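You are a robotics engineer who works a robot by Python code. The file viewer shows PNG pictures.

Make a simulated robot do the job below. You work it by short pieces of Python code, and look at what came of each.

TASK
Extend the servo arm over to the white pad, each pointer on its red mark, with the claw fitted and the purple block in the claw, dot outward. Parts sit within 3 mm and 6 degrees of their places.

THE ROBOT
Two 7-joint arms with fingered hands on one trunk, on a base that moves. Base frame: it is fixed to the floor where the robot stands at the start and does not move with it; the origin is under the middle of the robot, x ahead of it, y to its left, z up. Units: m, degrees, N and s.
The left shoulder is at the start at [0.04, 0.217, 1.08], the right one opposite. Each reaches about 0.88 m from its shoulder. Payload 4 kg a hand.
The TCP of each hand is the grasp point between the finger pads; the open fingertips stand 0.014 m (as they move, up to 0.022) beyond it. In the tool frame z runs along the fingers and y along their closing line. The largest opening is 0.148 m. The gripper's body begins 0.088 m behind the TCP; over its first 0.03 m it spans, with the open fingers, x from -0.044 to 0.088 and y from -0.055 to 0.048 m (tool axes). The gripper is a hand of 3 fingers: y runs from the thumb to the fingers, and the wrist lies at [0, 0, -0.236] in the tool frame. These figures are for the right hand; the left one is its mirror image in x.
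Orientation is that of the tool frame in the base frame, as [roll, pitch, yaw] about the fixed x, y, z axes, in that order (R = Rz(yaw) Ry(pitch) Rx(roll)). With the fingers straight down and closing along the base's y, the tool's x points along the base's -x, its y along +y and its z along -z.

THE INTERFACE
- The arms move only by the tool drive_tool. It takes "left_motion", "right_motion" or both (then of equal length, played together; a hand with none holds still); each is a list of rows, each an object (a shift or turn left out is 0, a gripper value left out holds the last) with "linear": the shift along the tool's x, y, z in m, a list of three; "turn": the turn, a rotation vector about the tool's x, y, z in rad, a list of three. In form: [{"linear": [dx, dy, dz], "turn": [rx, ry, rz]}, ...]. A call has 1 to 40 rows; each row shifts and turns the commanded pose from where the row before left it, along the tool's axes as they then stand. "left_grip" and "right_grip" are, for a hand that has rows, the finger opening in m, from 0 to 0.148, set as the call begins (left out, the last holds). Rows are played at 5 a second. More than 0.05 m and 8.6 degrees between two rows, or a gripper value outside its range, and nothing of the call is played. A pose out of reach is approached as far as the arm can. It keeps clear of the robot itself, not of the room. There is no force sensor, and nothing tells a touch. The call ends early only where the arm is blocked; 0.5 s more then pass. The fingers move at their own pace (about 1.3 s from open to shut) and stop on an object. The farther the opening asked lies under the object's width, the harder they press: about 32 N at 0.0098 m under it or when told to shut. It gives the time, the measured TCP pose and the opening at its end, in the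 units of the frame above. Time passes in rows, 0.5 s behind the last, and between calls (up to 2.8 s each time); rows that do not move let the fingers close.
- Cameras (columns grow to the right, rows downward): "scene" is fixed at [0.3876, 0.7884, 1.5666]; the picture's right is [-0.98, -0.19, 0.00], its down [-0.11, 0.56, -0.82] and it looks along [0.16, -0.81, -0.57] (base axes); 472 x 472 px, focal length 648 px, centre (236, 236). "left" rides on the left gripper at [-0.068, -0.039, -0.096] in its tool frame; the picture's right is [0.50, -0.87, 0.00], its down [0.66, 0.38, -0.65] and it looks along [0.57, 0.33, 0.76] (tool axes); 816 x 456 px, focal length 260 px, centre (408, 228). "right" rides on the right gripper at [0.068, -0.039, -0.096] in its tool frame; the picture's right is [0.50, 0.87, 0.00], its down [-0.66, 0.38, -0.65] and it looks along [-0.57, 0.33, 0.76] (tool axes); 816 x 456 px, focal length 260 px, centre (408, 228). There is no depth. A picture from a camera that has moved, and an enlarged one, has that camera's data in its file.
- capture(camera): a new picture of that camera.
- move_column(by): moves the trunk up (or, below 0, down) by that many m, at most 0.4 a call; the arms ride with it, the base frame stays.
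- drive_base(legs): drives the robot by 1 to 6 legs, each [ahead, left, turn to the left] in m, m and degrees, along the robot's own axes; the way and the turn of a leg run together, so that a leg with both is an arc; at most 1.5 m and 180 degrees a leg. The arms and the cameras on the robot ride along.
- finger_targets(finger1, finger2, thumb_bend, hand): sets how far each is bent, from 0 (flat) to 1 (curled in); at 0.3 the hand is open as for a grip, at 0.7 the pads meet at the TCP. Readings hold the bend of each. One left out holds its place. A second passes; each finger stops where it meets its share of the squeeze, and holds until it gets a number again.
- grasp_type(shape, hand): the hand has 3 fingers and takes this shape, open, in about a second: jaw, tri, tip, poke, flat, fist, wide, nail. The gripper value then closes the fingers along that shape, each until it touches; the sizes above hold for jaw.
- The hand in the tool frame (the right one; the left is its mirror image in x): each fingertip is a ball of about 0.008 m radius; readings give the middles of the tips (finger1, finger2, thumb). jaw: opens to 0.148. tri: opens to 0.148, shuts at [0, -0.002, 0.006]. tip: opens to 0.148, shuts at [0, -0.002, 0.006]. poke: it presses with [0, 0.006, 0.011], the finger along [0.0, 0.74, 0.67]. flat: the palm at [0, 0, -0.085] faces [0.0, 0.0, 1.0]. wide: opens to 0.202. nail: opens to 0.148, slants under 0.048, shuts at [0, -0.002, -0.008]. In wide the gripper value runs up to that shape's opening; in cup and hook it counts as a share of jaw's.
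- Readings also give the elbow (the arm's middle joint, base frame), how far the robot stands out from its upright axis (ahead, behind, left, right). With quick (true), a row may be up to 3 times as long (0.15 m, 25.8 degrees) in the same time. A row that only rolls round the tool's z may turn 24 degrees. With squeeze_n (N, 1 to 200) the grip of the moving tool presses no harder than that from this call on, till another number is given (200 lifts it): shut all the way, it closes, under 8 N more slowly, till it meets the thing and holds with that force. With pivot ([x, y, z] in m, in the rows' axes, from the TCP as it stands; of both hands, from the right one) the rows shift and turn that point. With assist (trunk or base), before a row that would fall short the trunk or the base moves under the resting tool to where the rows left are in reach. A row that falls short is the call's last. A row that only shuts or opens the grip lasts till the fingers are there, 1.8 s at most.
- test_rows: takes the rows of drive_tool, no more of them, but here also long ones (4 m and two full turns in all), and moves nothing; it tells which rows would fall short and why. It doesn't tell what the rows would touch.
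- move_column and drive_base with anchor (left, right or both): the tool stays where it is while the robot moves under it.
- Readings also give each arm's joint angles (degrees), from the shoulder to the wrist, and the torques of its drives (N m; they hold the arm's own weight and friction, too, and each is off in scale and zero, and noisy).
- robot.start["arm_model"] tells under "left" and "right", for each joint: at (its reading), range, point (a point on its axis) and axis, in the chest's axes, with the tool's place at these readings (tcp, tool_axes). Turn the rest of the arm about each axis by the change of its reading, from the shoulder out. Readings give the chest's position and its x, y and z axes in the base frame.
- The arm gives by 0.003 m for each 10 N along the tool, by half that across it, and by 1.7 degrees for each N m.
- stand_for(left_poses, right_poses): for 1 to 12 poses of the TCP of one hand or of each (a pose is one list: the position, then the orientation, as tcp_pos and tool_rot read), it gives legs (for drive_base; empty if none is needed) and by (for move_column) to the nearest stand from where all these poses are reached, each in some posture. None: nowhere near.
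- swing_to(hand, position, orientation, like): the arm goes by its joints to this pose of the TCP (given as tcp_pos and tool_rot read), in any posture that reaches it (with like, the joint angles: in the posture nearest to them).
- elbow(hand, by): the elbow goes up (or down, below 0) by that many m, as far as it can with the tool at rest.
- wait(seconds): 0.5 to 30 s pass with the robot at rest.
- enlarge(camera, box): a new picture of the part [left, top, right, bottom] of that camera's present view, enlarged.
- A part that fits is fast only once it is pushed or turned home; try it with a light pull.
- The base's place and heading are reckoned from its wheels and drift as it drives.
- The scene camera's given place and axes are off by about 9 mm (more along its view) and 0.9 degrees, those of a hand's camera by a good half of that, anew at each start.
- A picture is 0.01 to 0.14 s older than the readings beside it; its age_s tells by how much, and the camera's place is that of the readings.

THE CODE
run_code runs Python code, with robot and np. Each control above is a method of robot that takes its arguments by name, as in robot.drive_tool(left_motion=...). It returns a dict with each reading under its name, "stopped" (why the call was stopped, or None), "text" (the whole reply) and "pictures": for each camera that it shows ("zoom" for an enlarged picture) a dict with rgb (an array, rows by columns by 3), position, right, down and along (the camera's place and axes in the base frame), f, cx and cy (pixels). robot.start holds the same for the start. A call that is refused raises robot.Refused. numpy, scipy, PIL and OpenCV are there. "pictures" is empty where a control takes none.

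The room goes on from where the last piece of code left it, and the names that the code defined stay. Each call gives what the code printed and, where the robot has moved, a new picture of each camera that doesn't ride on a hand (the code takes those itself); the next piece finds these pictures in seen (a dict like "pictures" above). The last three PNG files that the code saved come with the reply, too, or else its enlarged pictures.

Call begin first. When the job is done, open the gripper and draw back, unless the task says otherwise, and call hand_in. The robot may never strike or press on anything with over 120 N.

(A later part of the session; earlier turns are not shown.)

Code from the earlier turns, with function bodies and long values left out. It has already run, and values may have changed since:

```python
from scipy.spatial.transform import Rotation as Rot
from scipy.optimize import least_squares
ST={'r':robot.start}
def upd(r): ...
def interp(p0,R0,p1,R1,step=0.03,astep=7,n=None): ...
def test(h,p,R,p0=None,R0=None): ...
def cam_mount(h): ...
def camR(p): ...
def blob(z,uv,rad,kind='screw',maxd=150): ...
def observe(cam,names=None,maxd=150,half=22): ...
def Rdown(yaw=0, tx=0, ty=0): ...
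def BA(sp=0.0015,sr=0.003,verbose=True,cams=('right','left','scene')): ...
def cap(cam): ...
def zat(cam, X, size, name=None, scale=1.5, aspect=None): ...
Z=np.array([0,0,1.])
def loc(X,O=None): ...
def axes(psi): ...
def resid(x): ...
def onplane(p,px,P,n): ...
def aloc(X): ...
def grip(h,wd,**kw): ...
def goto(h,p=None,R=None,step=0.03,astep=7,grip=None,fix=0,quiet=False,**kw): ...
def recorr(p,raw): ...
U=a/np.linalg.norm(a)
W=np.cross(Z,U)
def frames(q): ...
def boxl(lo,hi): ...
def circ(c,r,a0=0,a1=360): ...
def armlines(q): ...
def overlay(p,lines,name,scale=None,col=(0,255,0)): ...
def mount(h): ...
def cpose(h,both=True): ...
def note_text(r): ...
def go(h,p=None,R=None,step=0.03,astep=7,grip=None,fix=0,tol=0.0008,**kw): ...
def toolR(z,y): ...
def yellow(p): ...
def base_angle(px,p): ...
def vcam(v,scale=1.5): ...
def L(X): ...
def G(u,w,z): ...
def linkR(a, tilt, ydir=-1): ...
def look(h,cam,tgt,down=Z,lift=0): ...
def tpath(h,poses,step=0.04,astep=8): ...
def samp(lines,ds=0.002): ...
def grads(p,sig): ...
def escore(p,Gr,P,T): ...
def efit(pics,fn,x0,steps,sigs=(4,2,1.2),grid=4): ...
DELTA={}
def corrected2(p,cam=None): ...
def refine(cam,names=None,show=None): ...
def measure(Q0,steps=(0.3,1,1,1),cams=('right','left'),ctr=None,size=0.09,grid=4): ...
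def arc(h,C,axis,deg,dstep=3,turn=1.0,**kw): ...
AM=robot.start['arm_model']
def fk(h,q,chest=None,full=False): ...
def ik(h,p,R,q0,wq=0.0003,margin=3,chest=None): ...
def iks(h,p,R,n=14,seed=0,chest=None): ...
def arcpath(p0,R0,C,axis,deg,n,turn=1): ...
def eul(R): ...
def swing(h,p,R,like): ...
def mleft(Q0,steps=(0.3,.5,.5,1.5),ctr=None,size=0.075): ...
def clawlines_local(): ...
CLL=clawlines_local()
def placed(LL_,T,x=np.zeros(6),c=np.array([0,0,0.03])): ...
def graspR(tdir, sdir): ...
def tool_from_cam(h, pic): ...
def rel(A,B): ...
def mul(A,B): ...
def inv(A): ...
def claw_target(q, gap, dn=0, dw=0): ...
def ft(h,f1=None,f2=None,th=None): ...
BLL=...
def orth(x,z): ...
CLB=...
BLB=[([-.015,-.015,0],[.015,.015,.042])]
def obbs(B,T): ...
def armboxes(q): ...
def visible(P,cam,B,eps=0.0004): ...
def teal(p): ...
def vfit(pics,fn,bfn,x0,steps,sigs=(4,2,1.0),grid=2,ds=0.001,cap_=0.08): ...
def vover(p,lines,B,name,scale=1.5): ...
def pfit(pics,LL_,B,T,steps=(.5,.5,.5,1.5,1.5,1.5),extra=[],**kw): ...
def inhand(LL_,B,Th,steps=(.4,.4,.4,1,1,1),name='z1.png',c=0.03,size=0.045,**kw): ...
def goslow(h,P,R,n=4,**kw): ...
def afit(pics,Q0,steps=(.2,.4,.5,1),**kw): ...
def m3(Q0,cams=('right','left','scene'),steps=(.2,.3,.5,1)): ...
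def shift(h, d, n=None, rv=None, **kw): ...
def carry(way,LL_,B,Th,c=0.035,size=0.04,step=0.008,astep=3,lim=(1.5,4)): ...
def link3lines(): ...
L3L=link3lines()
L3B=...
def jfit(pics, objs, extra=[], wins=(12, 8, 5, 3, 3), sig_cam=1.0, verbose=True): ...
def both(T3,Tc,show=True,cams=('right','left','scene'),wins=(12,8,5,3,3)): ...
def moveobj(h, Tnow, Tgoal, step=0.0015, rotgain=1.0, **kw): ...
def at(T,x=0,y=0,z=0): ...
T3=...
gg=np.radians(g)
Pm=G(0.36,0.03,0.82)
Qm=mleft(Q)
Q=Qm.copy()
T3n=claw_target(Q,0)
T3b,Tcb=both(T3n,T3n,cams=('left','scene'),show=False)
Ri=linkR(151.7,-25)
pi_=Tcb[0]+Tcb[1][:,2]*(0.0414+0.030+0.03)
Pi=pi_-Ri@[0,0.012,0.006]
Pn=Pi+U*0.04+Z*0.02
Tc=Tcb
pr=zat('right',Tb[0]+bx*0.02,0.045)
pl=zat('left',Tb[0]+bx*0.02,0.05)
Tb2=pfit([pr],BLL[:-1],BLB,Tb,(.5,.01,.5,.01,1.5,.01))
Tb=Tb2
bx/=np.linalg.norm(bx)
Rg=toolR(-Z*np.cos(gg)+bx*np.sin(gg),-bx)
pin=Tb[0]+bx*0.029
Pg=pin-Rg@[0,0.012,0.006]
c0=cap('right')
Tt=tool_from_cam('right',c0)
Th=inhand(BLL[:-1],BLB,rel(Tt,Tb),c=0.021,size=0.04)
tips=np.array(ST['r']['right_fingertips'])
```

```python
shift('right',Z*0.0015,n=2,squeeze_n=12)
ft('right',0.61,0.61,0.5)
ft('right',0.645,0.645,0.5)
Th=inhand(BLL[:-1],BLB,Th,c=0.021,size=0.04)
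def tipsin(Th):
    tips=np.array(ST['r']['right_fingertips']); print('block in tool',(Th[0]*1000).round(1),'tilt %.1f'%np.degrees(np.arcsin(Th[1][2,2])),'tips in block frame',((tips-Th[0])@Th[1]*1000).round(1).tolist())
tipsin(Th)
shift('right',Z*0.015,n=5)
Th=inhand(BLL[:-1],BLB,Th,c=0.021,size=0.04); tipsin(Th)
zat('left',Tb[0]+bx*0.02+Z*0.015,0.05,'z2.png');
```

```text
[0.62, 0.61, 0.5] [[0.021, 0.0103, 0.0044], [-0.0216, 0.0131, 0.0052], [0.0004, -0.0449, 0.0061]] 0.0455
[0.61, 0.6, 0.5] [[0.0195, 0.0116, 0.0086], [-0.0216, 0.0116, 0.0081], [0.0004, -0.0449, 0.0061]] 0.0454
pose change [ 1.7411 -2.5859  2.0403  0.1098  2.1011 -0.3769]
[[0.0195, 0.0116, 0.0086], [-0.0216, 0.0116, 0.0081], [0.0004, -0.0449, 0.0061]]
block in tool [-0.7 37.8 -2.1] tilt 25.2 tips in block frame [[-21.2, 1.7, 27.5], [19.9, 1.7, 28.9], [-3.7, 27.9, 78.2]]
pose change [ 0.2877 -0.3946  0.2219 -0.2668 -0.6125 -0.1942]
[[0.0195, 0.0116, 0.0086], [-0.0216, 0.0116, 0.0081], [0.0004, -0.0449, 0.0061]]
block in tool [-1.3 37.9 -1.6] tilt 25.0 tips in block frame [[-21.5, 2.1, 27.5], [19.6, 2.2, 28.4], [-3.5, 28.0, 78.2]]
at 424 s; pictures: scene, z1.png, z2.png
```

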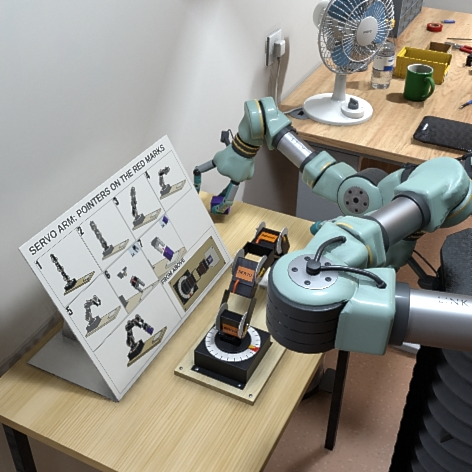

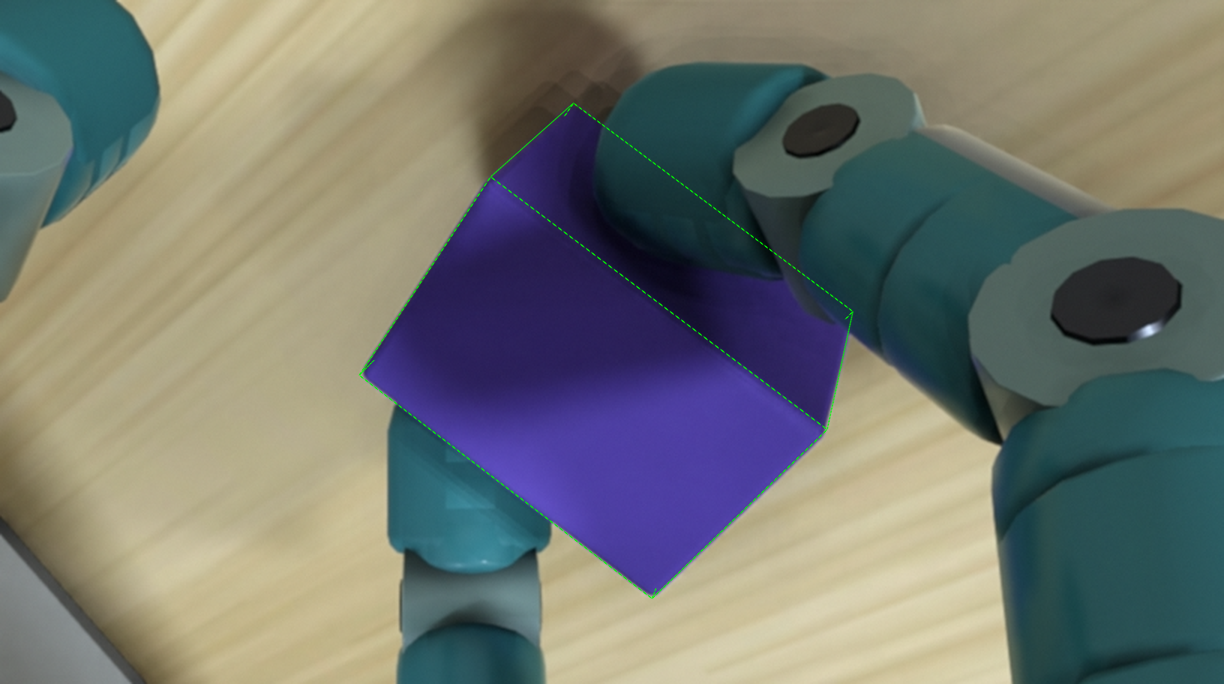

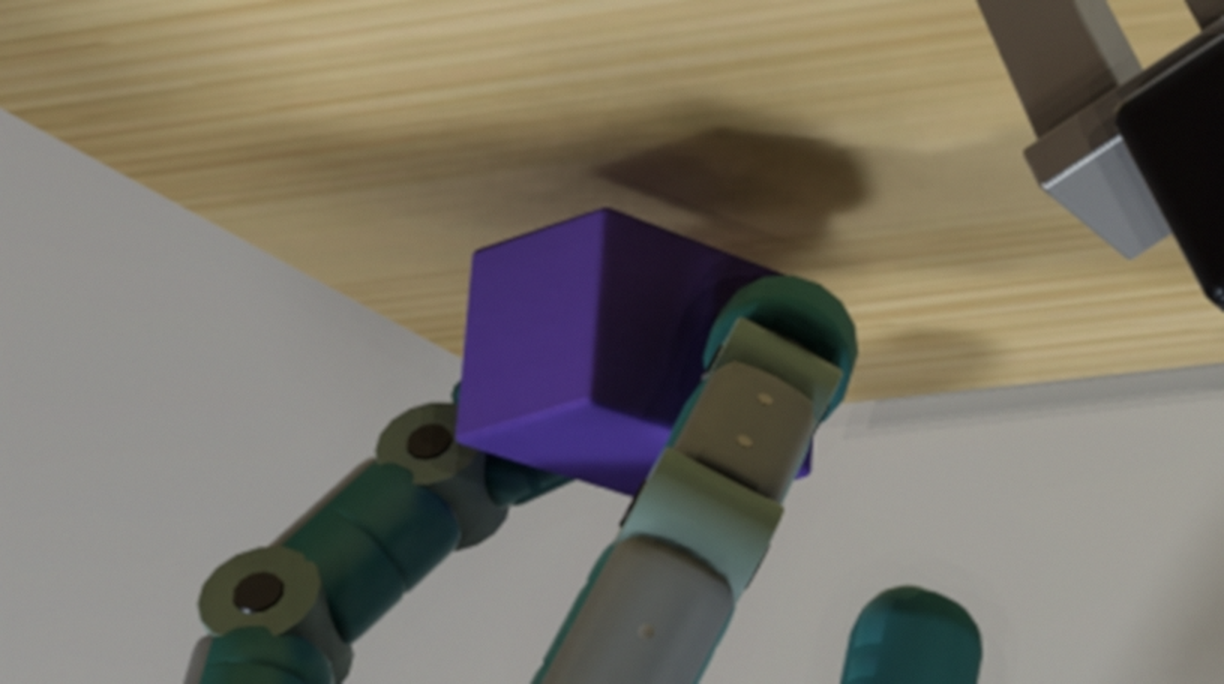

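```python
ft('right',th=0.62)
ft('right',th=0.665)
Th=inhand(BLL[:-1],BLB,Th,c=0.021,size=0.04); tipsin(Th)
zat('left',Tb[0]+bx*0.03+Z*0.015,0.05,'z2.png')
print(ST['r']['right_joint angles'])
p,R=cpose('right')
Ri=linkR(151.7,-25)
Pup=p+Z*0.04
Pm=G(0.37,0.05,0.80); Pn=G(0.29,0.001,0.79)
tpath('right',[(Pup,R),(Pm,Ri),(Pn,Ri),(Pi,Ri),(Pi-Tc[1][:,2]*0.03,Ri)])
```

```text
[0.64, 0.58, 0.61] [[0.0176, 0.0095, 0.0057], [-0.024, 0.0125, 0.0094], [-0.0006, -0.0254, 0.0057]] 0.0232
[0.62, 0.59, 0.66] [[0.019, 0.01, 0.0066], [-0.0233, 0.0134, 0.0091], [-0.0003, -0.0158, 0.0069]] 0.0171
pose change [ 0.7015  0.4553  0.536  -1.3135  2.6417 -3.3211]
[[0.019, 0.01, 0.0066], [-0.0233, 0.0134, 0.0091], [-0.0003, -0.0158, 0.0069]]
block in tool [-0.6 37.4 -1.1] tilt 23.6 tips in block frame [[-21.8, 2.9, 26.7], [20.7, 1.3, 27.7], [-4.8, 13.8, 51.8]]
[54.1, 14.2, 25.5, 58.4, 144.3, 109.8, -65.4]
23 every row is in reach
right fingertips at the last pose, as now bent (base frame): [[0.468, -0.204, 0.785], [0.51, -0.211, 0.786], [0.481, -0.23, 0.771]]
at 426 s; pictures: scene, z1.png, z2.png
```

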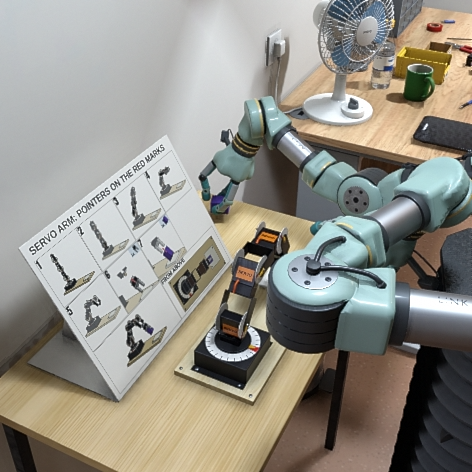

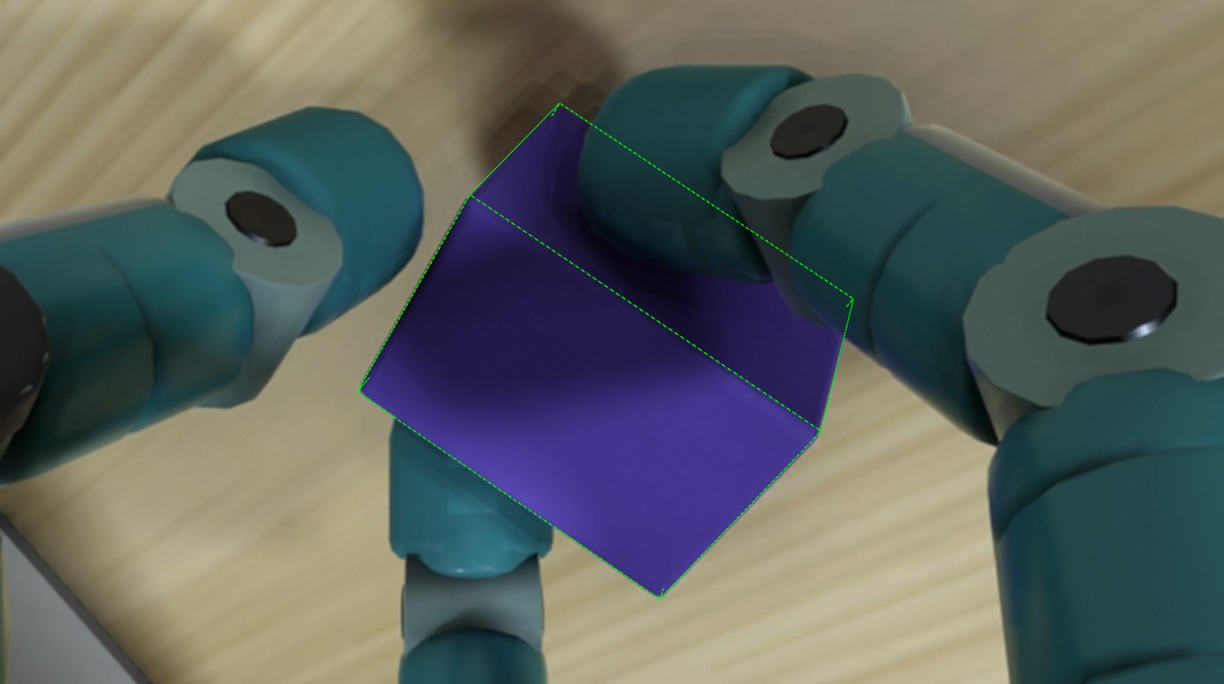

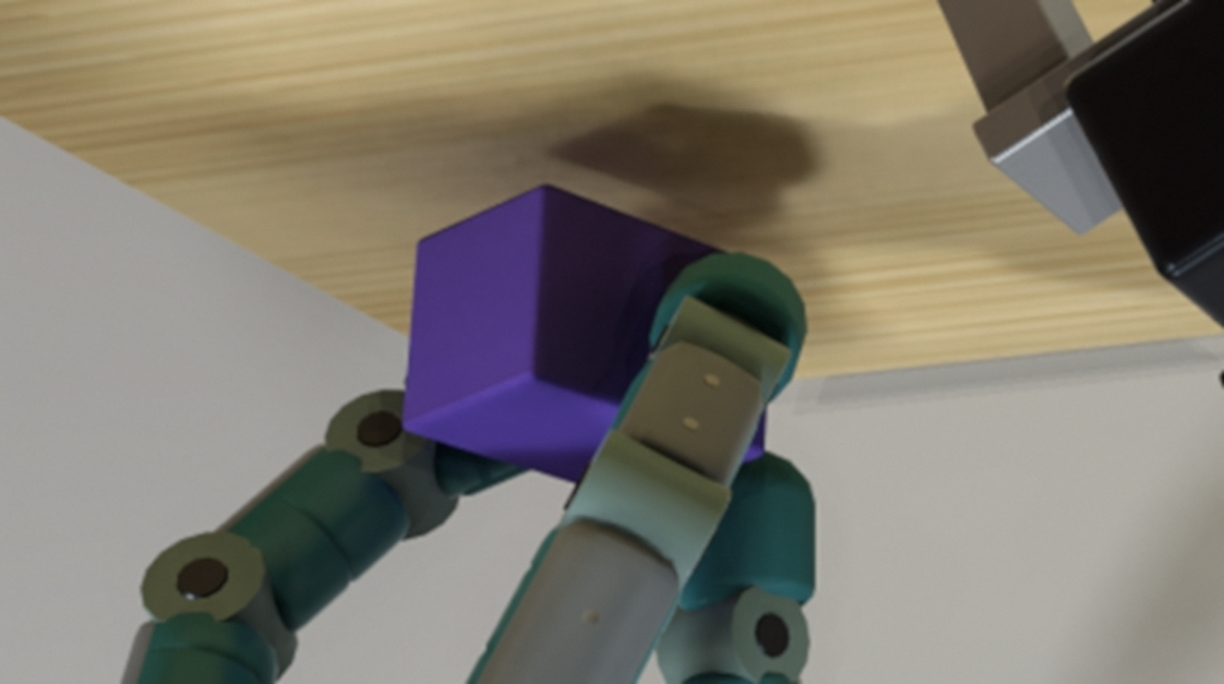

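```python
ft('right',0.645,0.645,0.668)
Th=inhand(BLL[:-1],BLB,Th,c=0.021,size=0.04); tipsin(Th)
r=upd(robot.wait(seconds=2))
Th=inhand(BLL[:-1],BLB,Th,c=0.021,size=0.04); tipsin(Th); print(Th[1].round(3))
```

```text
[0.63, 0.6, 0.66] [[0.0179, 0.0112, 0.0069], [-0.0245, 0.0092, 0.0077], [-0.0003, -0.0158, 0.0069]] 0.0168
pose change [ 0.5882  1.1867  0.9464 -1.3596 -4.3649  1.6014]
[[0.0179, 0.0112, 0.0069], [-0.0245, 0.0092, 0.0077], [-0.0003, -0.0158, 0.0069]]
block in tool [-3.6 36.5 -1.1] tilt 22.2 tips in block frame [[-21.5, 1.7, 26.5], [21.0, 2.5, 28.6], [-3.4, 12.3, 51.5]]
pose change [ 0.3055  0.0535 -0.1835  0.0037 -2.7065  0.3849]
[[0.0179, 0.0112, 0.0069], [-0.0245, 0.0092, 0.0077], [-0.0003, -0.0158, 0.0069]]
block in tool [-5.3 36.6 -1.2] tilt 22.1 tips in block frame [[-21.9, 1.8, 27.7], [20.6, 2.4, 27.8], [-2.6, 12.2, 51.8]]
[[-0.999 -0.012  0.049]
 [-0.041 -0.378 -0.925]
 [ 0.031 -0.926  0.376]]
at 429 s; pictures: scene, z1.png
```

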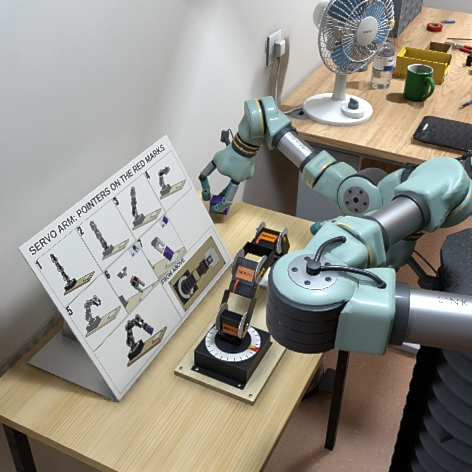

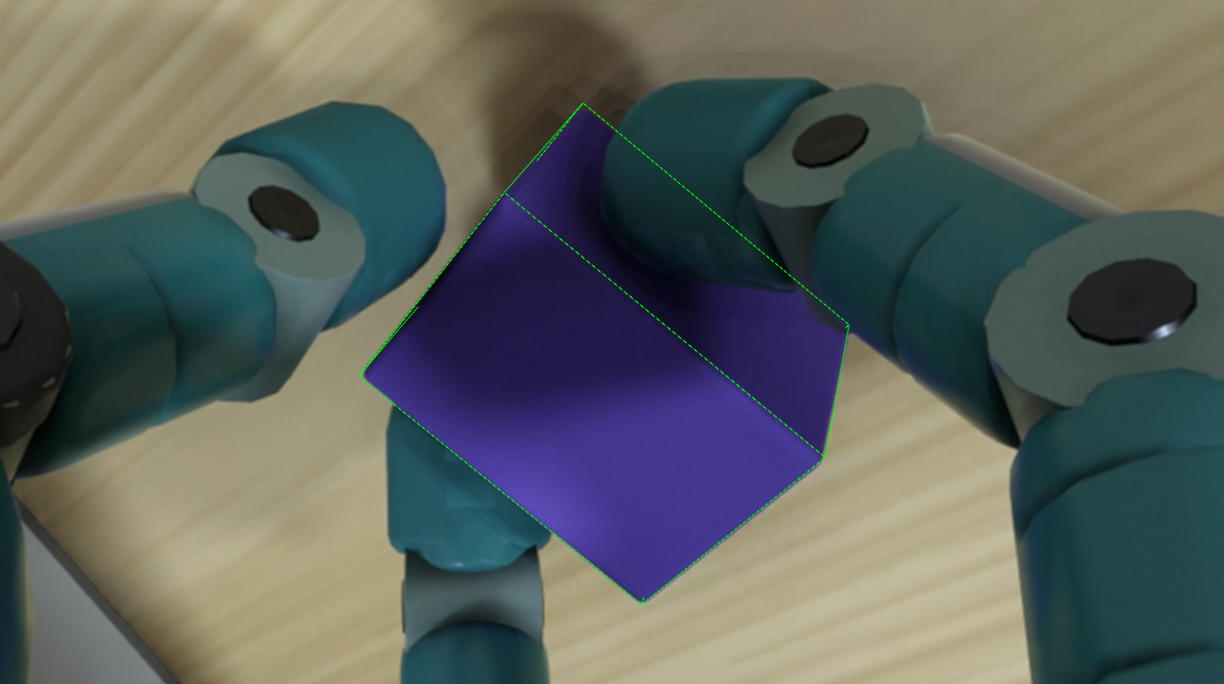

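```python
for i in range(3):
    r=upd(robot.wait(seconds=2))
    Th=inhand(BLL[:-1],BLB,Th,c=0.021,size=0.04); tipsin(Th)
```

```text
pose change [-0.0082  0.0225  0.0034 -0.0201 -0.0499  0.0172]
[[0.0179, 0.0112, 0.0069], [-0.0245, 0.0092, 0.0077], [-0.0003, -0.0158, 0.0069]]
block in tool [-5.3 36.6 -1.2] tilt 22.1 tips in block frame [[-21.9, 1.8, 27.7], [20.6, 2.3, 27.8], [-2.6, 12.2, 51.8]]
pose change [ 0.0132 -0.0179  0.0025  0.009   0.0038 -0.0108]
[[0.0179, 0.0112, 0.0069], [-0.0245, 0.0092, 0.0077], [-0.0003, -0.0158, 0.0069]]
block in tool [-5.3 36.6 -1.2] tilt 22.1 tips in block frame [[-21.9, 1.8, 27.7], [20.6, 2.3, 27.8], [-2.6, 12.2, 51.8]]
pose change [ 0.0183 -0.0021 -0.0143  0.0381  0.0239  0.0742]
[[0.0179, 0.0112, 0.0069], [-0.0245, 0.0092, 0.0077], [-0.0003, -0.0158, 0.0069]]
block in tool [-5.3 36.6 -1.2] tilt 22.1 tips in block frame [[-21.9, 1.8, 27.7], [20.6, 2.3, 27.8], [-2.6, 12.2, 51.8]]
at 435 s; pictures: scene, z1.png
```

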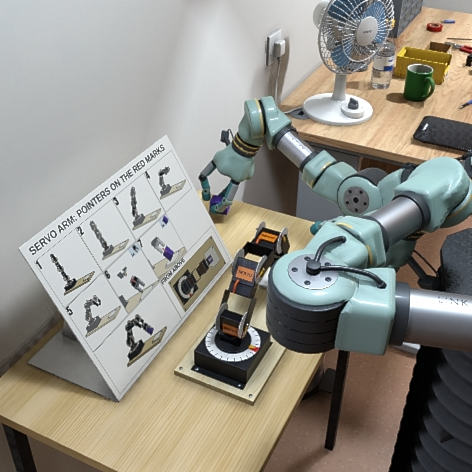

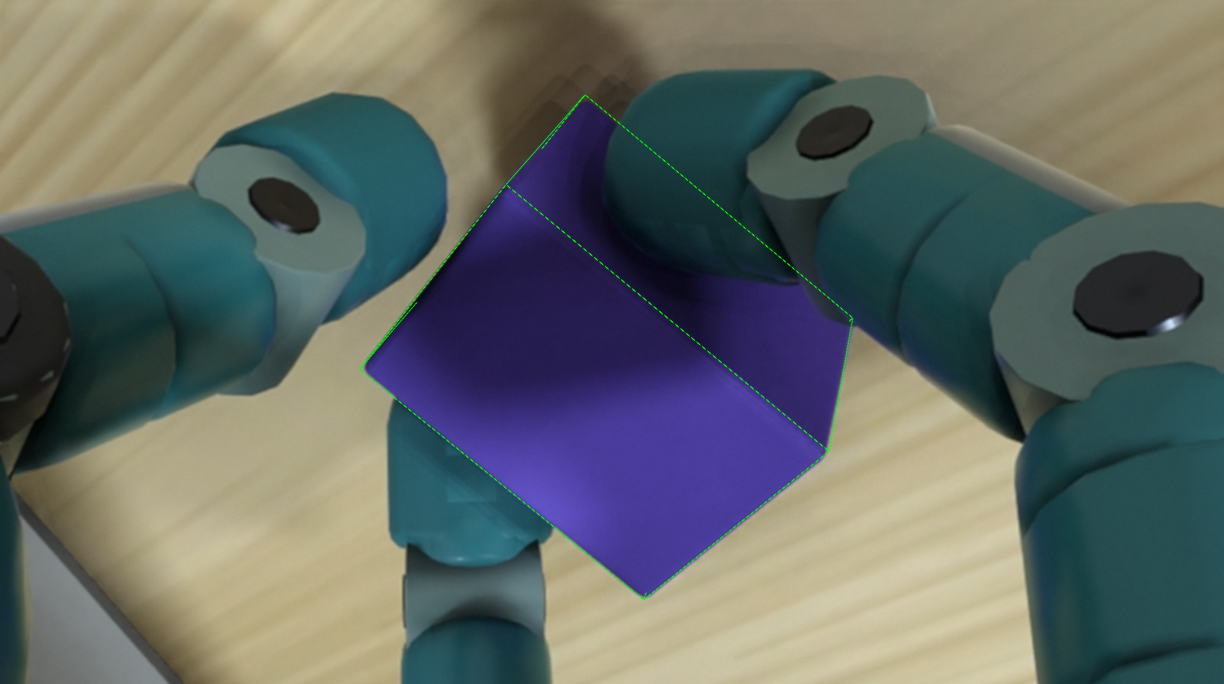

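```python
Tc=claw_target(Q,0.0003); 
def btarget(Tc,depth,dx=0,dy=0):
    T=at(Tc,dx,dy,depth); R=T[1]; return (T[0],np.stack([-R[:,1],R[:,0],R[:,2]],1))
Pt,Rt=mul(btarget(Tc,72),inv(Th)); print('pre-insertion tool',L(Pt),Rt.round(2))
tips=np.array(ST['r']['right_fingertips']); print('tips',[L(Pt+Rt@t).round(4).tolist() for t in tips])
p,R=cpose('right'); Pup=p+Z*0.03; Pm=G(0.37,0.04,0.80)
wayb=[(Pup,R)]+interp(Pup,R,Pm,Rt,n=5)
t=tpath('right',wayb+[(Pt+U*0.05+Z*0.02,Rt),(Pt,Rt),(Pt-Tc[1][:,2]*0.032,Rt)])
if 'every row' in t:
    Th=carry(wayb[:3],BLL[:-1],BLB,Th,c=0.021,size=0.04,step=0.008,astep=3); tipsin(Th); print(ST['r']['right_joint angles'])
```

```text
pre-insertion tool [ 0.2351 -0.0038  0.7621] [[-0.97  0.16  0.19]
 [ 0.24  0.75  0.61]
 [-0.05  0.64 -0.77]]
tips [[0.2223, -0.022, 0.763], [0.2228, 0.0205, 0.7632], [0.2428, -0.0027, 0.7467]]
22 every row is in reach
right fingertips at the last pose, as now bent (base frame): [[0.466, -0.202, 0.79], [0.507, -0.212, 0.791], [0.479, -0.227, 0.775]]
right at [ 0.6777 -0.4519  0.7939] err mm [-0.1  0.2 -0.3] deg [-0.01 -0.01 -0.  ] w 0.0171
pose change [ 0.1892 -0.1974 -0.061   0.0702 -0.1352  0.3005]
[[0.0179, 0.0112, 0.0069], [-0.0245, 0.0092, 0.0077], [-0.0003, -0.0158, 0.0069]]
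right at [ 0.6388 -0.4351  0.7956] err mm [-0.6  1.5  0.2] deg [-0.13  0.19  0.34] w 0.0171
pose change [-0.0125  0.0818  0.0013 -0.012   0.0098 -0.0023]
[[0.0179, 0.0112, 0.0069], [-0.0245, 0.0092, 0.0077], [-0.0003, -0.0158, 0.0069]]
right at [ 0.6006 -0.4228  0.7966] err mm [-0.4 -1.8  0.1] deg [ 0.07 -0.24 -0.1 ] w 0.0171
pose change [ 0.09    0.0708 -0.0042 -0.0201  0.1126 -1.2231]
[[0.0179, 0.0112, 0.0069], [-0.0245, 0.0092, 0.0077], [-0.0003, -0.0158, 0.0069]]
block in tool [-5.6 36.7 -1.2] tilt 22.2 tips in block frame [[-22.2, 1.5, 27.8], [20.3, 2.7, 27.8], [-3.0, 12.3, 51.8]]
[53.1, 20.6, 17.5, 67.4, 126.0, 159.0, -48.9]
at 441 s; pictures: scene, z1.png
```

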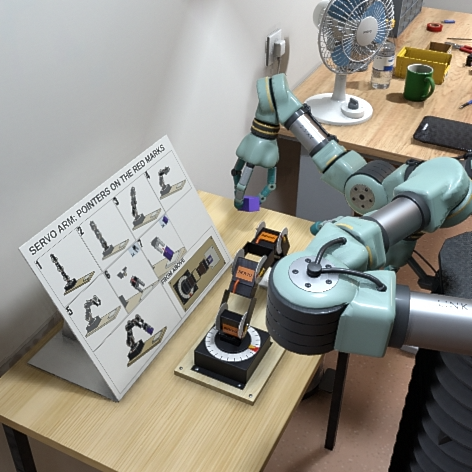

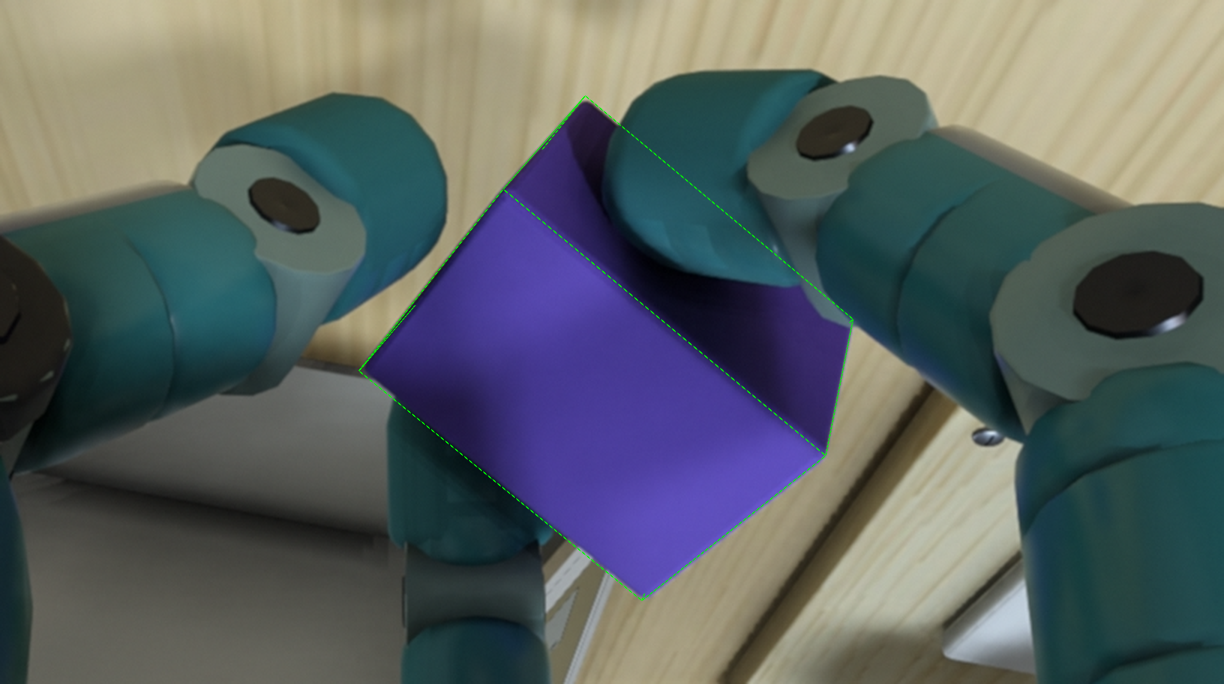

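```python
t=tpath('right',wayb[3:]+[(Pt+U*0.05+Z*0.02,Rt),(Pt,Rt),(Pt-Tc[1][:,2]*0.032,Rt)],step=0.02,astep=4)
q=np.array(ST['r']['right_joint angles'])
p,R=cpose('right'); path=[]
a,b=p,R
for P_,R_ in wayb[3:]+[(Pt+U*0.05+Z*0.02,Rt),(Pt,Rt),(Pt-Tc[1][:,2]*0.032,Rt)]:
    path+=interp(a,b,P_,R_,0.03,8); a,b=path[-1]
for P_,R_ in path:
    q,e=ik('right',P_,R_,q); print(L(P_).round(3),q.round(0),'err %.3f'%e,'elbow',fk('right',q,None,True)[2][3].round(2))
print(ST['r']['right_elbow'],ST['r']['left_elbow'])
```

```text
28 every row is in reach
right fingertips at the last pose, as now bent (base frame): [[0.468, -0.2, 0.791], [0.509, -0.211, 0.791], [0.481, -0.226, 0.775]]
[0.385 0.149 0.797] [ 52.  24.  13.  67. 133. 161. -39.] err 0.000 elbow [ 0.32 -0.37  0.9 ]
[0.383 0.136 0.797] [ 50.  28.   8.  68. 145. 161. -26.] err 0.000 elbow [ 0.3  -0.39  0.9 ]
[0.38  0.122 0.798] [ 48.  31.   5.  70. 153. 161. -15.] err 0.000 elbow [ 0.29 -0.41  0.89]
[0.379 0.108 0.798] [ 46.  33.   4.  72. 159. 161.  -6.] err 0.000 elbow [ 0.28 -0.42  0.89]
[0.377 0.095 0.798] [ 43.  33.   7.  75. 161. 161.   2.] err 0.089 elbow [ 0.27 -0.42  0.88]
[0.375 0.081 0.799] [ 40.  31.  11.  78. 161. 161.   9.] err 0.202 elbow [ 0.26 -0.41  0.86]
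[0.373 0.067 0.799] [ 37.  30.  16.  82. 161. 161.  16.] err 0.306 elbow [ 0.25 -0.4   0.85]
[0.372 0.054 0.8  ] [ 33.  28.  20.  87. 161. 161.  24.] err 0.399 elbow [ 0.24 -0.39  0.83]
[0.37 0.04 0.8 ] [ 30.  25.  24.  92. 161. 161.  32.] err 0.479 elbow [ 0.23 -0.38  0.81]
[0.349 0.029 0.796] [ 28.  23.  23.  97. 161. 161.  35.] err 0.475 elbow [ 0.22 -0.37  0.8 ]
[0.328 0.018 0.791] [ 26.  21.  22. 102. 161. 161.  38.] err 0.458 elbow [ 0.21 -0.36  0.79]
[0.306 0.007 0.787] [ 24.  19.  21. 106. 161. 161.  41.] err 0.431 elbow [ 0.21 -0.34  0.78]
[ 0.285 -0.004  0.782] [ 23.  17.  19. 109. 161. 161.  44.] err 0.395 elbow [ 0.2  -0.33  0.77]
[ 0.26  -0.004  0.772] [ 23.  15.  17. 108. 161. 161.  45.] err 0.281 elbow [ 0.21 -0.32  0.77]
[ 0.235 -0.004  0.762] [ 24.  14.  15. 107. 161. 161.  46.] err 0.162 elbow [ 0.21 -0.31  0.77]
[ 0.228 -0.004  0.776] [ 25.  14.  13. 109. 161. 161.  49.] err 0.208 elbow [ 0.22 -0.31  0.77]
[ 0.22  -0.004  0.79 ] [ 26.  13.  12. 110. 161. 161.  51.] err 0.252 elbow [ 0.22 -0.31  0.77]
[0.3296, -0.3526, 0.8976] [0.4048, 0.2293, 1.0904]
at 441 s; pictures: scene
```

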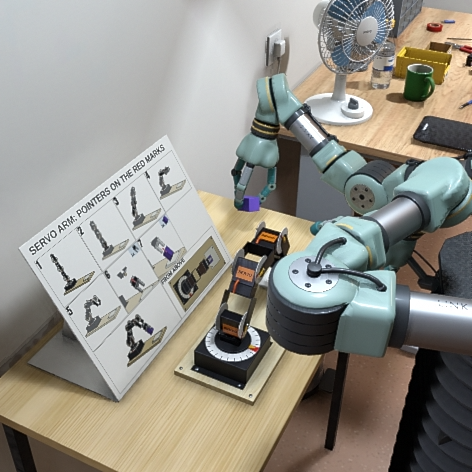

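```python
print(np.array(AM['right']['axis']).round(2)); print(np.array(AM['right']['point']).round(3)); print(AM['right']['at'])
rg=np.array(AM['right']['range'])
def ikq3(P_,R_,q3,q0):
    def res(x):
        q=np.array([x[0],x[1],q3,*x[2:]]); a,b=fk('right',q); return np.concatenate([(a-P_)*10,Rot.from_matrix(b@R_.T).as_rotvec()*2])
    s=least_squares(res,np.delete(q0,2),max_nfev=30); q=np.array([s.x[0],s.x[1],q3,*s.x[2:]]); q[4:]=(q[4:]+180)%360-180; return q,np.linalg.norm(s.fun)
q0=np.array(ST['r']['right_joint angles'])
for P_,R_ in [(p,R),path[3],path[8],path[12],path[14]]:
    print('pose',L(P_).round(3))
    q=q0.copy(); q,e=ikq3(P_,R_,q0[2],q); qs=q.copy()
    rows=[]
    for rng in (np.arange(20,150,20),np.arange(0,-150,-20)):
        q=qs.copy()
        for q3 in rng:
            q,e=ikq3(P_,R_,q3,q); rows.append((q3,q.copy(),e))
    for q3,q,e in sorted(rows,key=lambda a:a[0]):
        print('   ',q.round(0),'ok' if e<0.01 and (np.minimum(q-rg[:,0],rg[:,1]-q).min()>0) else ('lim' if e<0.01 else 'NO'),fk('right',q,None,True)[2][3].round(2))
```

```text
[[ 0.   -1.    0.  ]
 [-1.   -0.   -0.08]
 [-0.04 -0.81  0.59]
 [-0.19  0.59  0.79]
 [ 0.86  0.49 -0.16]
 [-0.    0.86 -0.5 ]
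 [ 0.01 -0.   -1.  ]]
[[ 0.036 -0.144  0.001]
 [ 0.036 -0.214  0.001]
 [ 0.031 -0.303  0.066]
 [ 0.049 -0.507  0.222]
 [ 0.14  -0.482  0.226]
 [ 0.302 -0.39   0.197]
 [ 0.302 -0.39   0.142]]
[4.14, 126.15, 7.57, 121.69, -82.56, 96.89, 90.39]
pose [0.387 0.163 0.797]
    [ 107.   47. -140.   65.  -63.   59.   22.] ok [ 0.3  -0.47  1.14]
    [  99.   52. -120.   65.  -82.   69.   26.] ok [ 0.29 -0.49  1.1 ]
    [  89.   54. -100.   65.  -98.   78.   26.] ok [ 0.28 -0.49  1.07]
    [  78.   54.  -80.   65. -112.   88.   23.] ok [ 0.27 -0.49  1.04]
    [  68.   52.  -60.   65. -127.   99.   19.] ok [ 0.27 -0.49  1.  ]
    [  60.   47.  -40.   65. -145.  111.   11.] ok [ 0.28 -0.47  0.97]
    [  54.   40.  -20.   65. -169.  126.   -3.] lim [ 0.29 -0.44  0.93]
    [ 52.  30.   0.  65. 161. 143. -23.] ok [ 0.31 -0.4   0.91]
    [ 54.  19.  20.  65. 124. 157. -50.] ok [ 0.33 -0.35  0.9 ]
    [ 60.  10.  40.  65.  98. 156. -65.] ok [ 0.36 -0.3   0.92]
    [ 68.   3.  60.  65.  87. 141. -66.] ok [ 0.38 -0.26  0.96]
    [ 78.  -1.  80.  65.  78. 123. -64.] ok [ 0.4  -0.24  1.01]
    [ 89.  -1. 100.  65.  70. 105. -59.] ok [ 0.41 -0.24  1.07]
    [ 99.   3. 120.  65.  60.  86. -52.] ok [ 0.4  -0.26  1.12]
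    [107.  10. 140.  65.  45.  69. -42.] ok [ 0.39 -0.3   1.16]
pose [0.379 0.108 0.798]
    [ 109.   54. -140.   72.  158.  -63. -104.] ok [ 0.27 -0.5   1.13]
    [  99.   59. -120.   72.  147.  -71.  -94.] ok [ 0.25 -0.51  1.1 ]
    [  88.   61. -100.   72.  138.  -79.  -86.] ok [ 0.25 -0.52  1.07]
    [ 76.  61. -80.  72. 132. -88. -80.] ok [ 0.24 -0.52  1.04]
    [ 65.  59. -60.  72. 127. -98. -74.] ok [ 0.24 -0.51  1.  ]
    [  55.   54.  -40.   72.  123. -111.  -68.] ok [ 0.24 -0.5   0.97]
    [  48.   46.  -20.   72.  119. -127.  -60.] ok [ 0.25 -0.47  0.93]
    [  46.   36.    0.   72.  120. -153.  -48.] ok [ 0.27 -0.43  0.89]
    [ 46.  25.  20.  72. 125. 180. -35.] NO [ 0.29 -0.38  0.87]
    [ 60.  15.  40.  55.  86. 180. -57.] NO [ 0.35 -0.33  0.93]
    [ 66.   3.  60.  69.  55. 180. -75.] NO [ 0.38 -0.26  0.94]
    [  76.   -0.   80.   72.    6. -151. -116.] ok [ 0.4  -0.24  1.  ]
    [  88.   -0.  100.   72.  -33. -124. -142.] ok [ 0.41 -0.24  1.06]
    [  99.    4.  120.   72.  -62. -102. -155.] ok [ 0.4  -0.27  1.12]
    [ 109.   12.  140.   72.  -90.  -81. -159.] ok [ 0.38 -0.31  1.17]
pose [0.37 0.04 0.8 ]
    [ 111.   67. -140.   87.  -47.   56.   72.] ok [ 0.2  -0.55  1.11]
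    [  98.   71. -120.   87.  -60.   62.   78.] ok [ 0.18 -0.55  1.08]
    [  84.   73. -100.   87.  -69.   67.   82.] ok [ 0.18 -0.56  1.06]
    [ 69.  73. -80.  87. -78.  73.  84.] ok [ 0.17 -0.56  1.04]
    [ 54.  71. -60.  87. -87.  79.  85.] ok [ 0.17 -0.55  1.01]
    [ 42.  67. -40.  87. -97.  88.  84.] ok [ 0.16 -0.55  0.98]
    [  32.   60.  -20.   87. -113.  102.   81.] ok [ 0.17 -0.53  0.93]
    [  28.   48.    0.   87. -139.  126.   69.] ok [ 0.18 -0.49  0.88]
    [  31.   32.   20.   88.  157. -180.   18.] NO [ 0.22 -0.42  0.83]
    [  27.   20.   40.   94.  147. -180.    8.] NO [ 0.21 -0.36  0.79]
    [  57.   -3.   60.   84.   63. -180.  -39.] NO [ 0.36 -0.22  0.89]
    [ 73.  -6.  80.  90.  33. 180. -62.] NO [ 0.39 -0.2   0.97]
    [ 84.   0. 100.  87.  38. 161. -55.] ok [ 0.4  -0.25  1.03]
    [ 98.   5. 120.  87.  50. 121. -29.] ok [ 0.4  -0.28  1.11]
    [111.  16. 140.  87.  47.  92. -12.] ok [ 0.37 -0.34  1.18]
pose [ 0.285 -0.004  0.782]
    [ 109.   64. -140.  104.  147.  -37.  -67.] ok [ 0.21 -0.54  1.12]
    [  96.   69. -120.  104.  136.  -45.  -55.] ok [ 0.2  -0.55  1.08]
    [  81.   71. -100.  104.  130.  -52.  -47.] ok [ 0.19 -0.55  1.05]
    [ 65.  71. -80. 104. 126. -59. -42.] ok [ 0.18 -0.55  1.02]
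    [ 50.  69. -60. 104. 123. -67. -37.] ok [ 0.17 -0.55  0.99]
    [ 37.  64. -40. 104. 121. -78. -31.] ok [ 0.16 -0.54  0.95]
    [ 26.  55. -20. 104. 120. -95. -23.] ok [ 0.16 -0.51  0.9 ]
    [  22.   40.    0.  104.  123. -123.  -10.] ok [ 0.18 -0.45  0.83]
    [  24.   21.   20.  105.  154. -180.   28.] NO [ 0.2  -0.36  0.78]
    [  21.    7.   40.  108.  145. -180.   11.] NO [ 0.19 -0.28  0.75]
    [ 54. -25.  60. 111.  51. 180. -45.] NO [ 0.32 -0.08  0.89]
    [ 69. -22.  80. 106.  34. 180. -62.] NO [ 0.37 -0.11  0.96]
    [  81.  -15.  100.  104.   10. -166.  -90.] lim [ 0.4  -0.15  1.02]
    [  96.   -9.  120.  104.  -37. -123. -129.] ok [ 0.4  -0.18  1.1 ]
    [ 109.    2.  140.  104.  -65.  -92. -147.] ok [ 0.39 -0.25  1.18]
pose [ 0.235 -0.004  0.762]
    [ 105.   56. -140.  105.  145.  -27.  -67.] ok [ 0.26 -0.51  1.11]
    [  93.   62. -120.  105.  129.  -37.  -49.] ok [ 0.24 -0.53  1.07]
    [  78.   64. -100.  105.  121.  -46.  -40.] ok [ 0.22 -0.53  1.04]
    [ 64.  64. -80. 105. 117. -55. -34.] ok [ 0.21 -0.53  1.  ]
    [ 49.  62. -60. 105. 115. -66. -29.] ok [ 0.2  -0.53  0.96]
    [ 37.  57. -40. 105. 113. -79. -24.] ok [ 0.19 -0.51  0.92]
    [ 27.  46. -20. 105. 112. -99. -17.] ok [ 0.18 -0.47  0.86]
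    [  23.   30.    0.  105.  117. -129.   -6.] ok [ 0.19 -0.4   0.8 ]
    [  24.   12.   20.  105.  144. -180.   24.] NO [ 0.21 -0.3   0.77]
    [ 25.  -4.  40. 107. 128. 180.   3.] NO [ 0.21 -0.21  0.76]
    [ 50. -28.  60. 110.  59. 180. -40.] NO [ 0.31 -0.07  0.88]
    [ 66. -27.  80. 106.  42. 180. -57.] NO [ 0.35 -0.08  0.94]
    [  78.  -22.  100.  105.    8. -157.  -93.] ok [ 0.38 -0.11  1.  ]
    [  93.  -17.  120.  105.  -30. -123. -125.] ok [ 0.4  -0.14  1.08]
    [ 105.   -6.  140.  105.  -56.  -94. -144.] ok [ 0.4  -0.2   1.15]
at 441 s; pictures: none, as the robot has not moved
```

```python
Tdown=(np.array([0.630,-0.445,0.7362]),orth(np.cross(Z,bx),bx))
print(Tdown[1].round(2),Tb[1].round(2))
Pd,Rd=mul(Tdown,inv(Th))
t=tpath('right',[(Pd+Z*0.04,Rd),(Pd,Rd)],step=0.02,astep=4)
if 'every row' in t:
    p,R=cpose('right')
    Th=carry(interp(p,R,Pd+Z*0.04,Rd,n=2),BLL[:-1],BLB,Th,c=0.021,size=0.04); tipsin(Th)
    Pd,Rd=mul(Tdown,inv(Th))
    go('right',Pd+Z*0.006,Rd,step=0.006,fix=1); print(ST['r']['right_joint angles'])
    zat('left',Tdown[0]+bx*0.02,0.05,'z2.png')
```

```text
[[-0.02  0.    1.  ]
 [ 1.   -0.    0.02]
 [ 0.    1.    0.  ]] [[-0.02  0.    1.  ]
 [ 1.   -0.02  0.02]
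 [ 0.02  1.   -0.  ]]
15 every row is in reach
right fingertips at the last pose, as now bent (base frame): [[0.658, -0.466, 0.737], [0.657, -0.424, 0.738], [0.682, -0.447, 0.749]]
right at [ 0.6314 -0.4358  0.7926] err mm [-1.2 -0.1 -0.1] deg [ 0.16  0.21 -0.24] w 0.0171
pose change [-0.0945 -0.086  -0.0232 -0.0562 -0.1792  1.2284]
[[0.017, 0.011, 0.0069], [-0.0245, 0.0092, 0.0077], [-0.0003, -0.0158, 0.0069]]
right at [ 0.6655 -0.4478  0.7873] err mm [ 0.7  0.7 -1.6] deg [-0.15 -0.09 -0.04] w 0.0174
pose change [-0.1541  0.2227  0.1296 -0.7172 -0.4144 -0.0397]
[[0.017, 0.011, 0.0069], [-0.0245, 0.0092, 0.0077], [-0.0003, -0.0158, 0.0069]]
block in tool [-5.6 36.7 -0.9] tilt 21.4 tips in block frame [[-21.0, 2.0, 28.0], [20.6, 2.2, 27.5], [-2.3, 11.9, 51.9]]
right at [ 0.664  -0.4487  0.7543] err mm [-0.8 -0.8 -0.4] deg [-0.05  0.05  0.05] w 0.0174
[54.3, 15.3, 23.7, 57.6, 142.4, 115.8, -70.6]
at 448 s; pictures: scene, z1.png, z2.png
```

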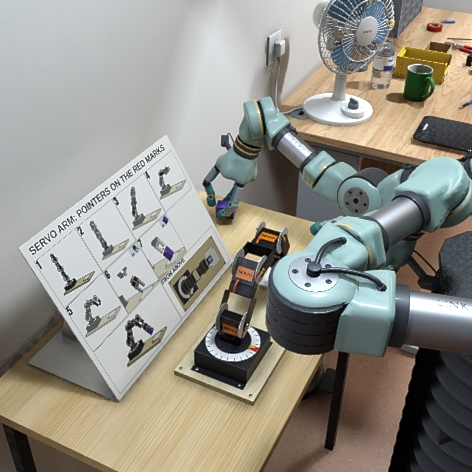

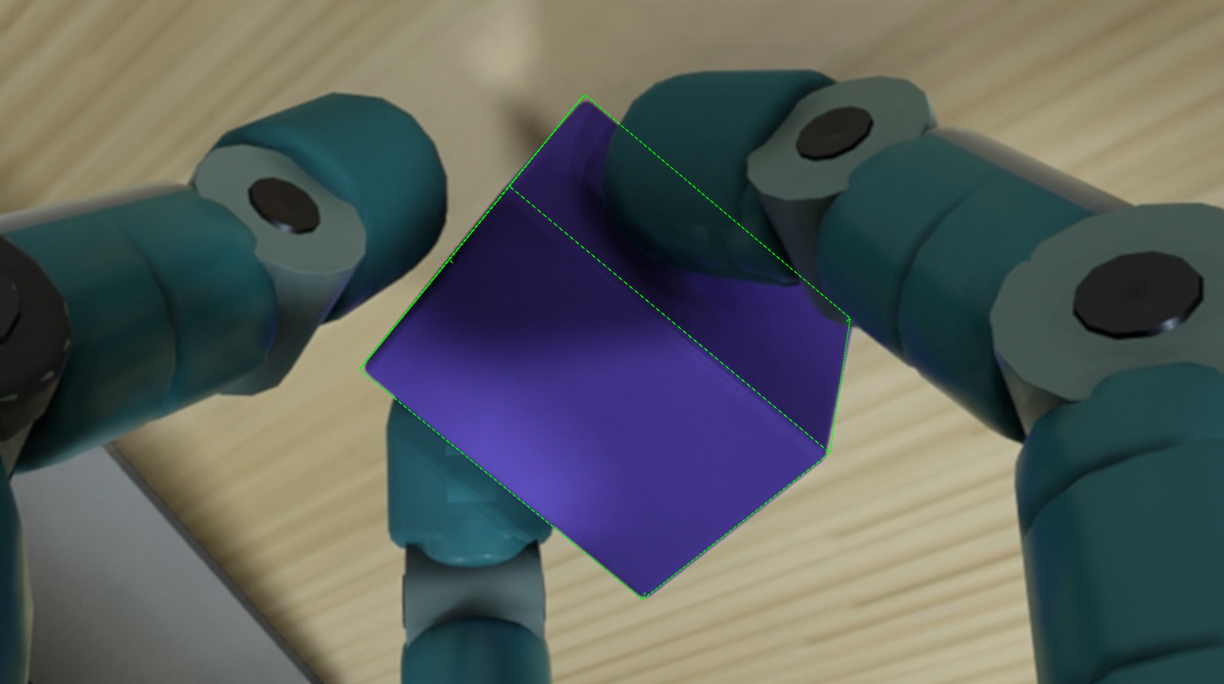

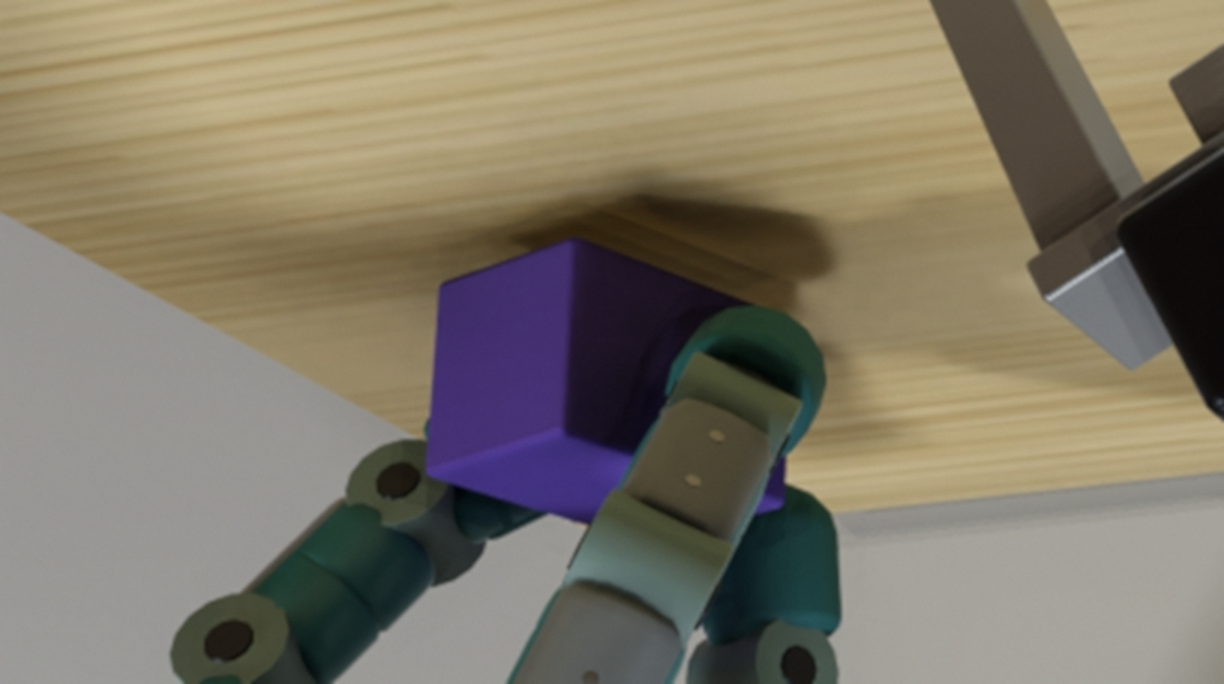

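```python
shift('right',-Z*0.0058,n=4)
ft('right',0.585,0.575,0.62)
ft('right',0.53,0.53,0.55)
p,R=cpose('right')
go('right',p+Z*0.035,R,step=0.008)
pr=zat('right',Tdown[0]+bx*0.02,0.045)
Tb=pfit([pr],BLL[:-1],BLB,Tdown,(.5,.01,.5,.01,1.5,.01)); vover(pr,placed(BLL[:-1],Tb),obbs(BLB,Tb),'z1.png'); print(Tb[0],Tb[1][:,2])
bx=Tb[1][:,2].copy(); bx[2]=0; bx/=np.linalg.norm(bx)
Rg=toolR(-Z*np.cos(gg)+bx*np.sin(gg),-bx); pin=Tb[0]+bx*0.030; pin[2]=0.7385; Pg=pin-Rg@[0,0.012,0.006]
Ri=linkR(151.9,-25); Pi=at(Tc,0,0,102)[0]-Ri@[0,0.012,0.006]
Psw=np.array([0.47,-0.48,0.97])
full=[(Psw,Rg),(Pg+Z*0.06,Rg),(Pg,Rg),(Pg+Z*0.04,Rg),(G(0.37,0.04,0.80),Ri),(Pi+U*0.05+Z*0.02,Ri),(Pi,Ri),(Pi-Tc[1][:,2]*0.032,Ri)]
for q0 in ([59,57,-62,110,-128,57,-2],[67,53,-75,110,84,-55,-150]):
    q=np.array(q0,float); a,b=full[0]; q,e=ik('right',a,b,q); print('start',q.round(0),round(e,3))
    for P_,R_ in full[1:]:
        mm=999
        for P2_,R2_ in interp(a,b,P_,R_,0.03,8):
            q,e=ik('right',P2_,R2_,q); mm=min(mm,np.minimum(q-rg[:,0],rg[:,1]-q).min() if e<0.01 else -1)
        a,b=P_,R_; print('  ',L(P_).round(3),q.round(0),'min margin %.0f'%mm)
```

```text
[0.58, 0.57, 0.62] [[0.026, 0.0156, 0.0057], [-0.0269, 0.0163, 0.0058], [0.0002, -0.0216, 0.0052]] 0.0307
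[0.53, 0.53, 0.55] [[0.0342, 0.0198, 0.0062], [-0.034, 0.018, 0.0062], [0.0002, -0.0347, 0.0055]] 0.0501
right at [ 0.6656 -0.4485  0.7852] err mm [0.2 0.7 0.4] deg [0.02 0.03 0.02] w 0.0499
pose change [-0.4184  0.2165 -1.0971 -0.2784  1.8103  1.0724]
[ 0.6289 -0.4464  0.7363] [0.9986 0.0528 0.0052]
start [  80.   81.  -58.  107. -129.  107.  -12.] 0.0
   [0.391 0.233 0.809] [  70.   49.  -62.   64. -135.   84.  -16.] min margin 29
   [0.391 0.233 0.749] [  64.   47.  -61.   60. -134.   76.  -15.] min margin 30
   [0.391 0.233 0.789] [  68.   48.  -62.   63. -134.   81.  -15.] min margin 30
   [0.37 0.04 0.8 ] [  39.   63.  -31.   87. -109.   99.   85.] min margin 29
   [ 0.285 -0.     0.778] [  33.   58.  -30.  102. -115.   92.  104.] min margin 42
   [ 0.235 -0.     0.758] [  35.   51.  -33.  103. -121.   91.  109.] min margin 41
   [ 0.22  -0.     0.786] [  39.   51.  -34.  105. -122.   94.  113.] min margin 39
start [  89.   82.  -69.  107.  119. -104. -126.] 0.0
   [0.391 0.233 0.809] [  75.   50.  -71.   64.   97.  -79. -148.] min margin 24
   [0.391 0.233 0.749] [  69.   48.  -72.   60.   93.  -71. -152.] min margin 20
   [0.391 0.233 0.789] [  73.   50.  -72.   63.   95.  -76. -149.] min margin 21
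   [0.37 0.04 0.8 ] [ 71.  72. -82.  87. 141. -76. -50.] min margin 23
   [ 0.285 -0.     0.778] [ 70.  69. -84. 102. 126. -62. -38.] min margin 26
   [ 0.235 -0.     0.758] [ 69.  63. -86. 103. 119. -57. -31.] min margin 41
   [ 0.22  -0.     0.786] [ 73.  62. -86. 105. 119. -60. -26.] min margin 39
at 452 s; pictures: scene, z1.png
```

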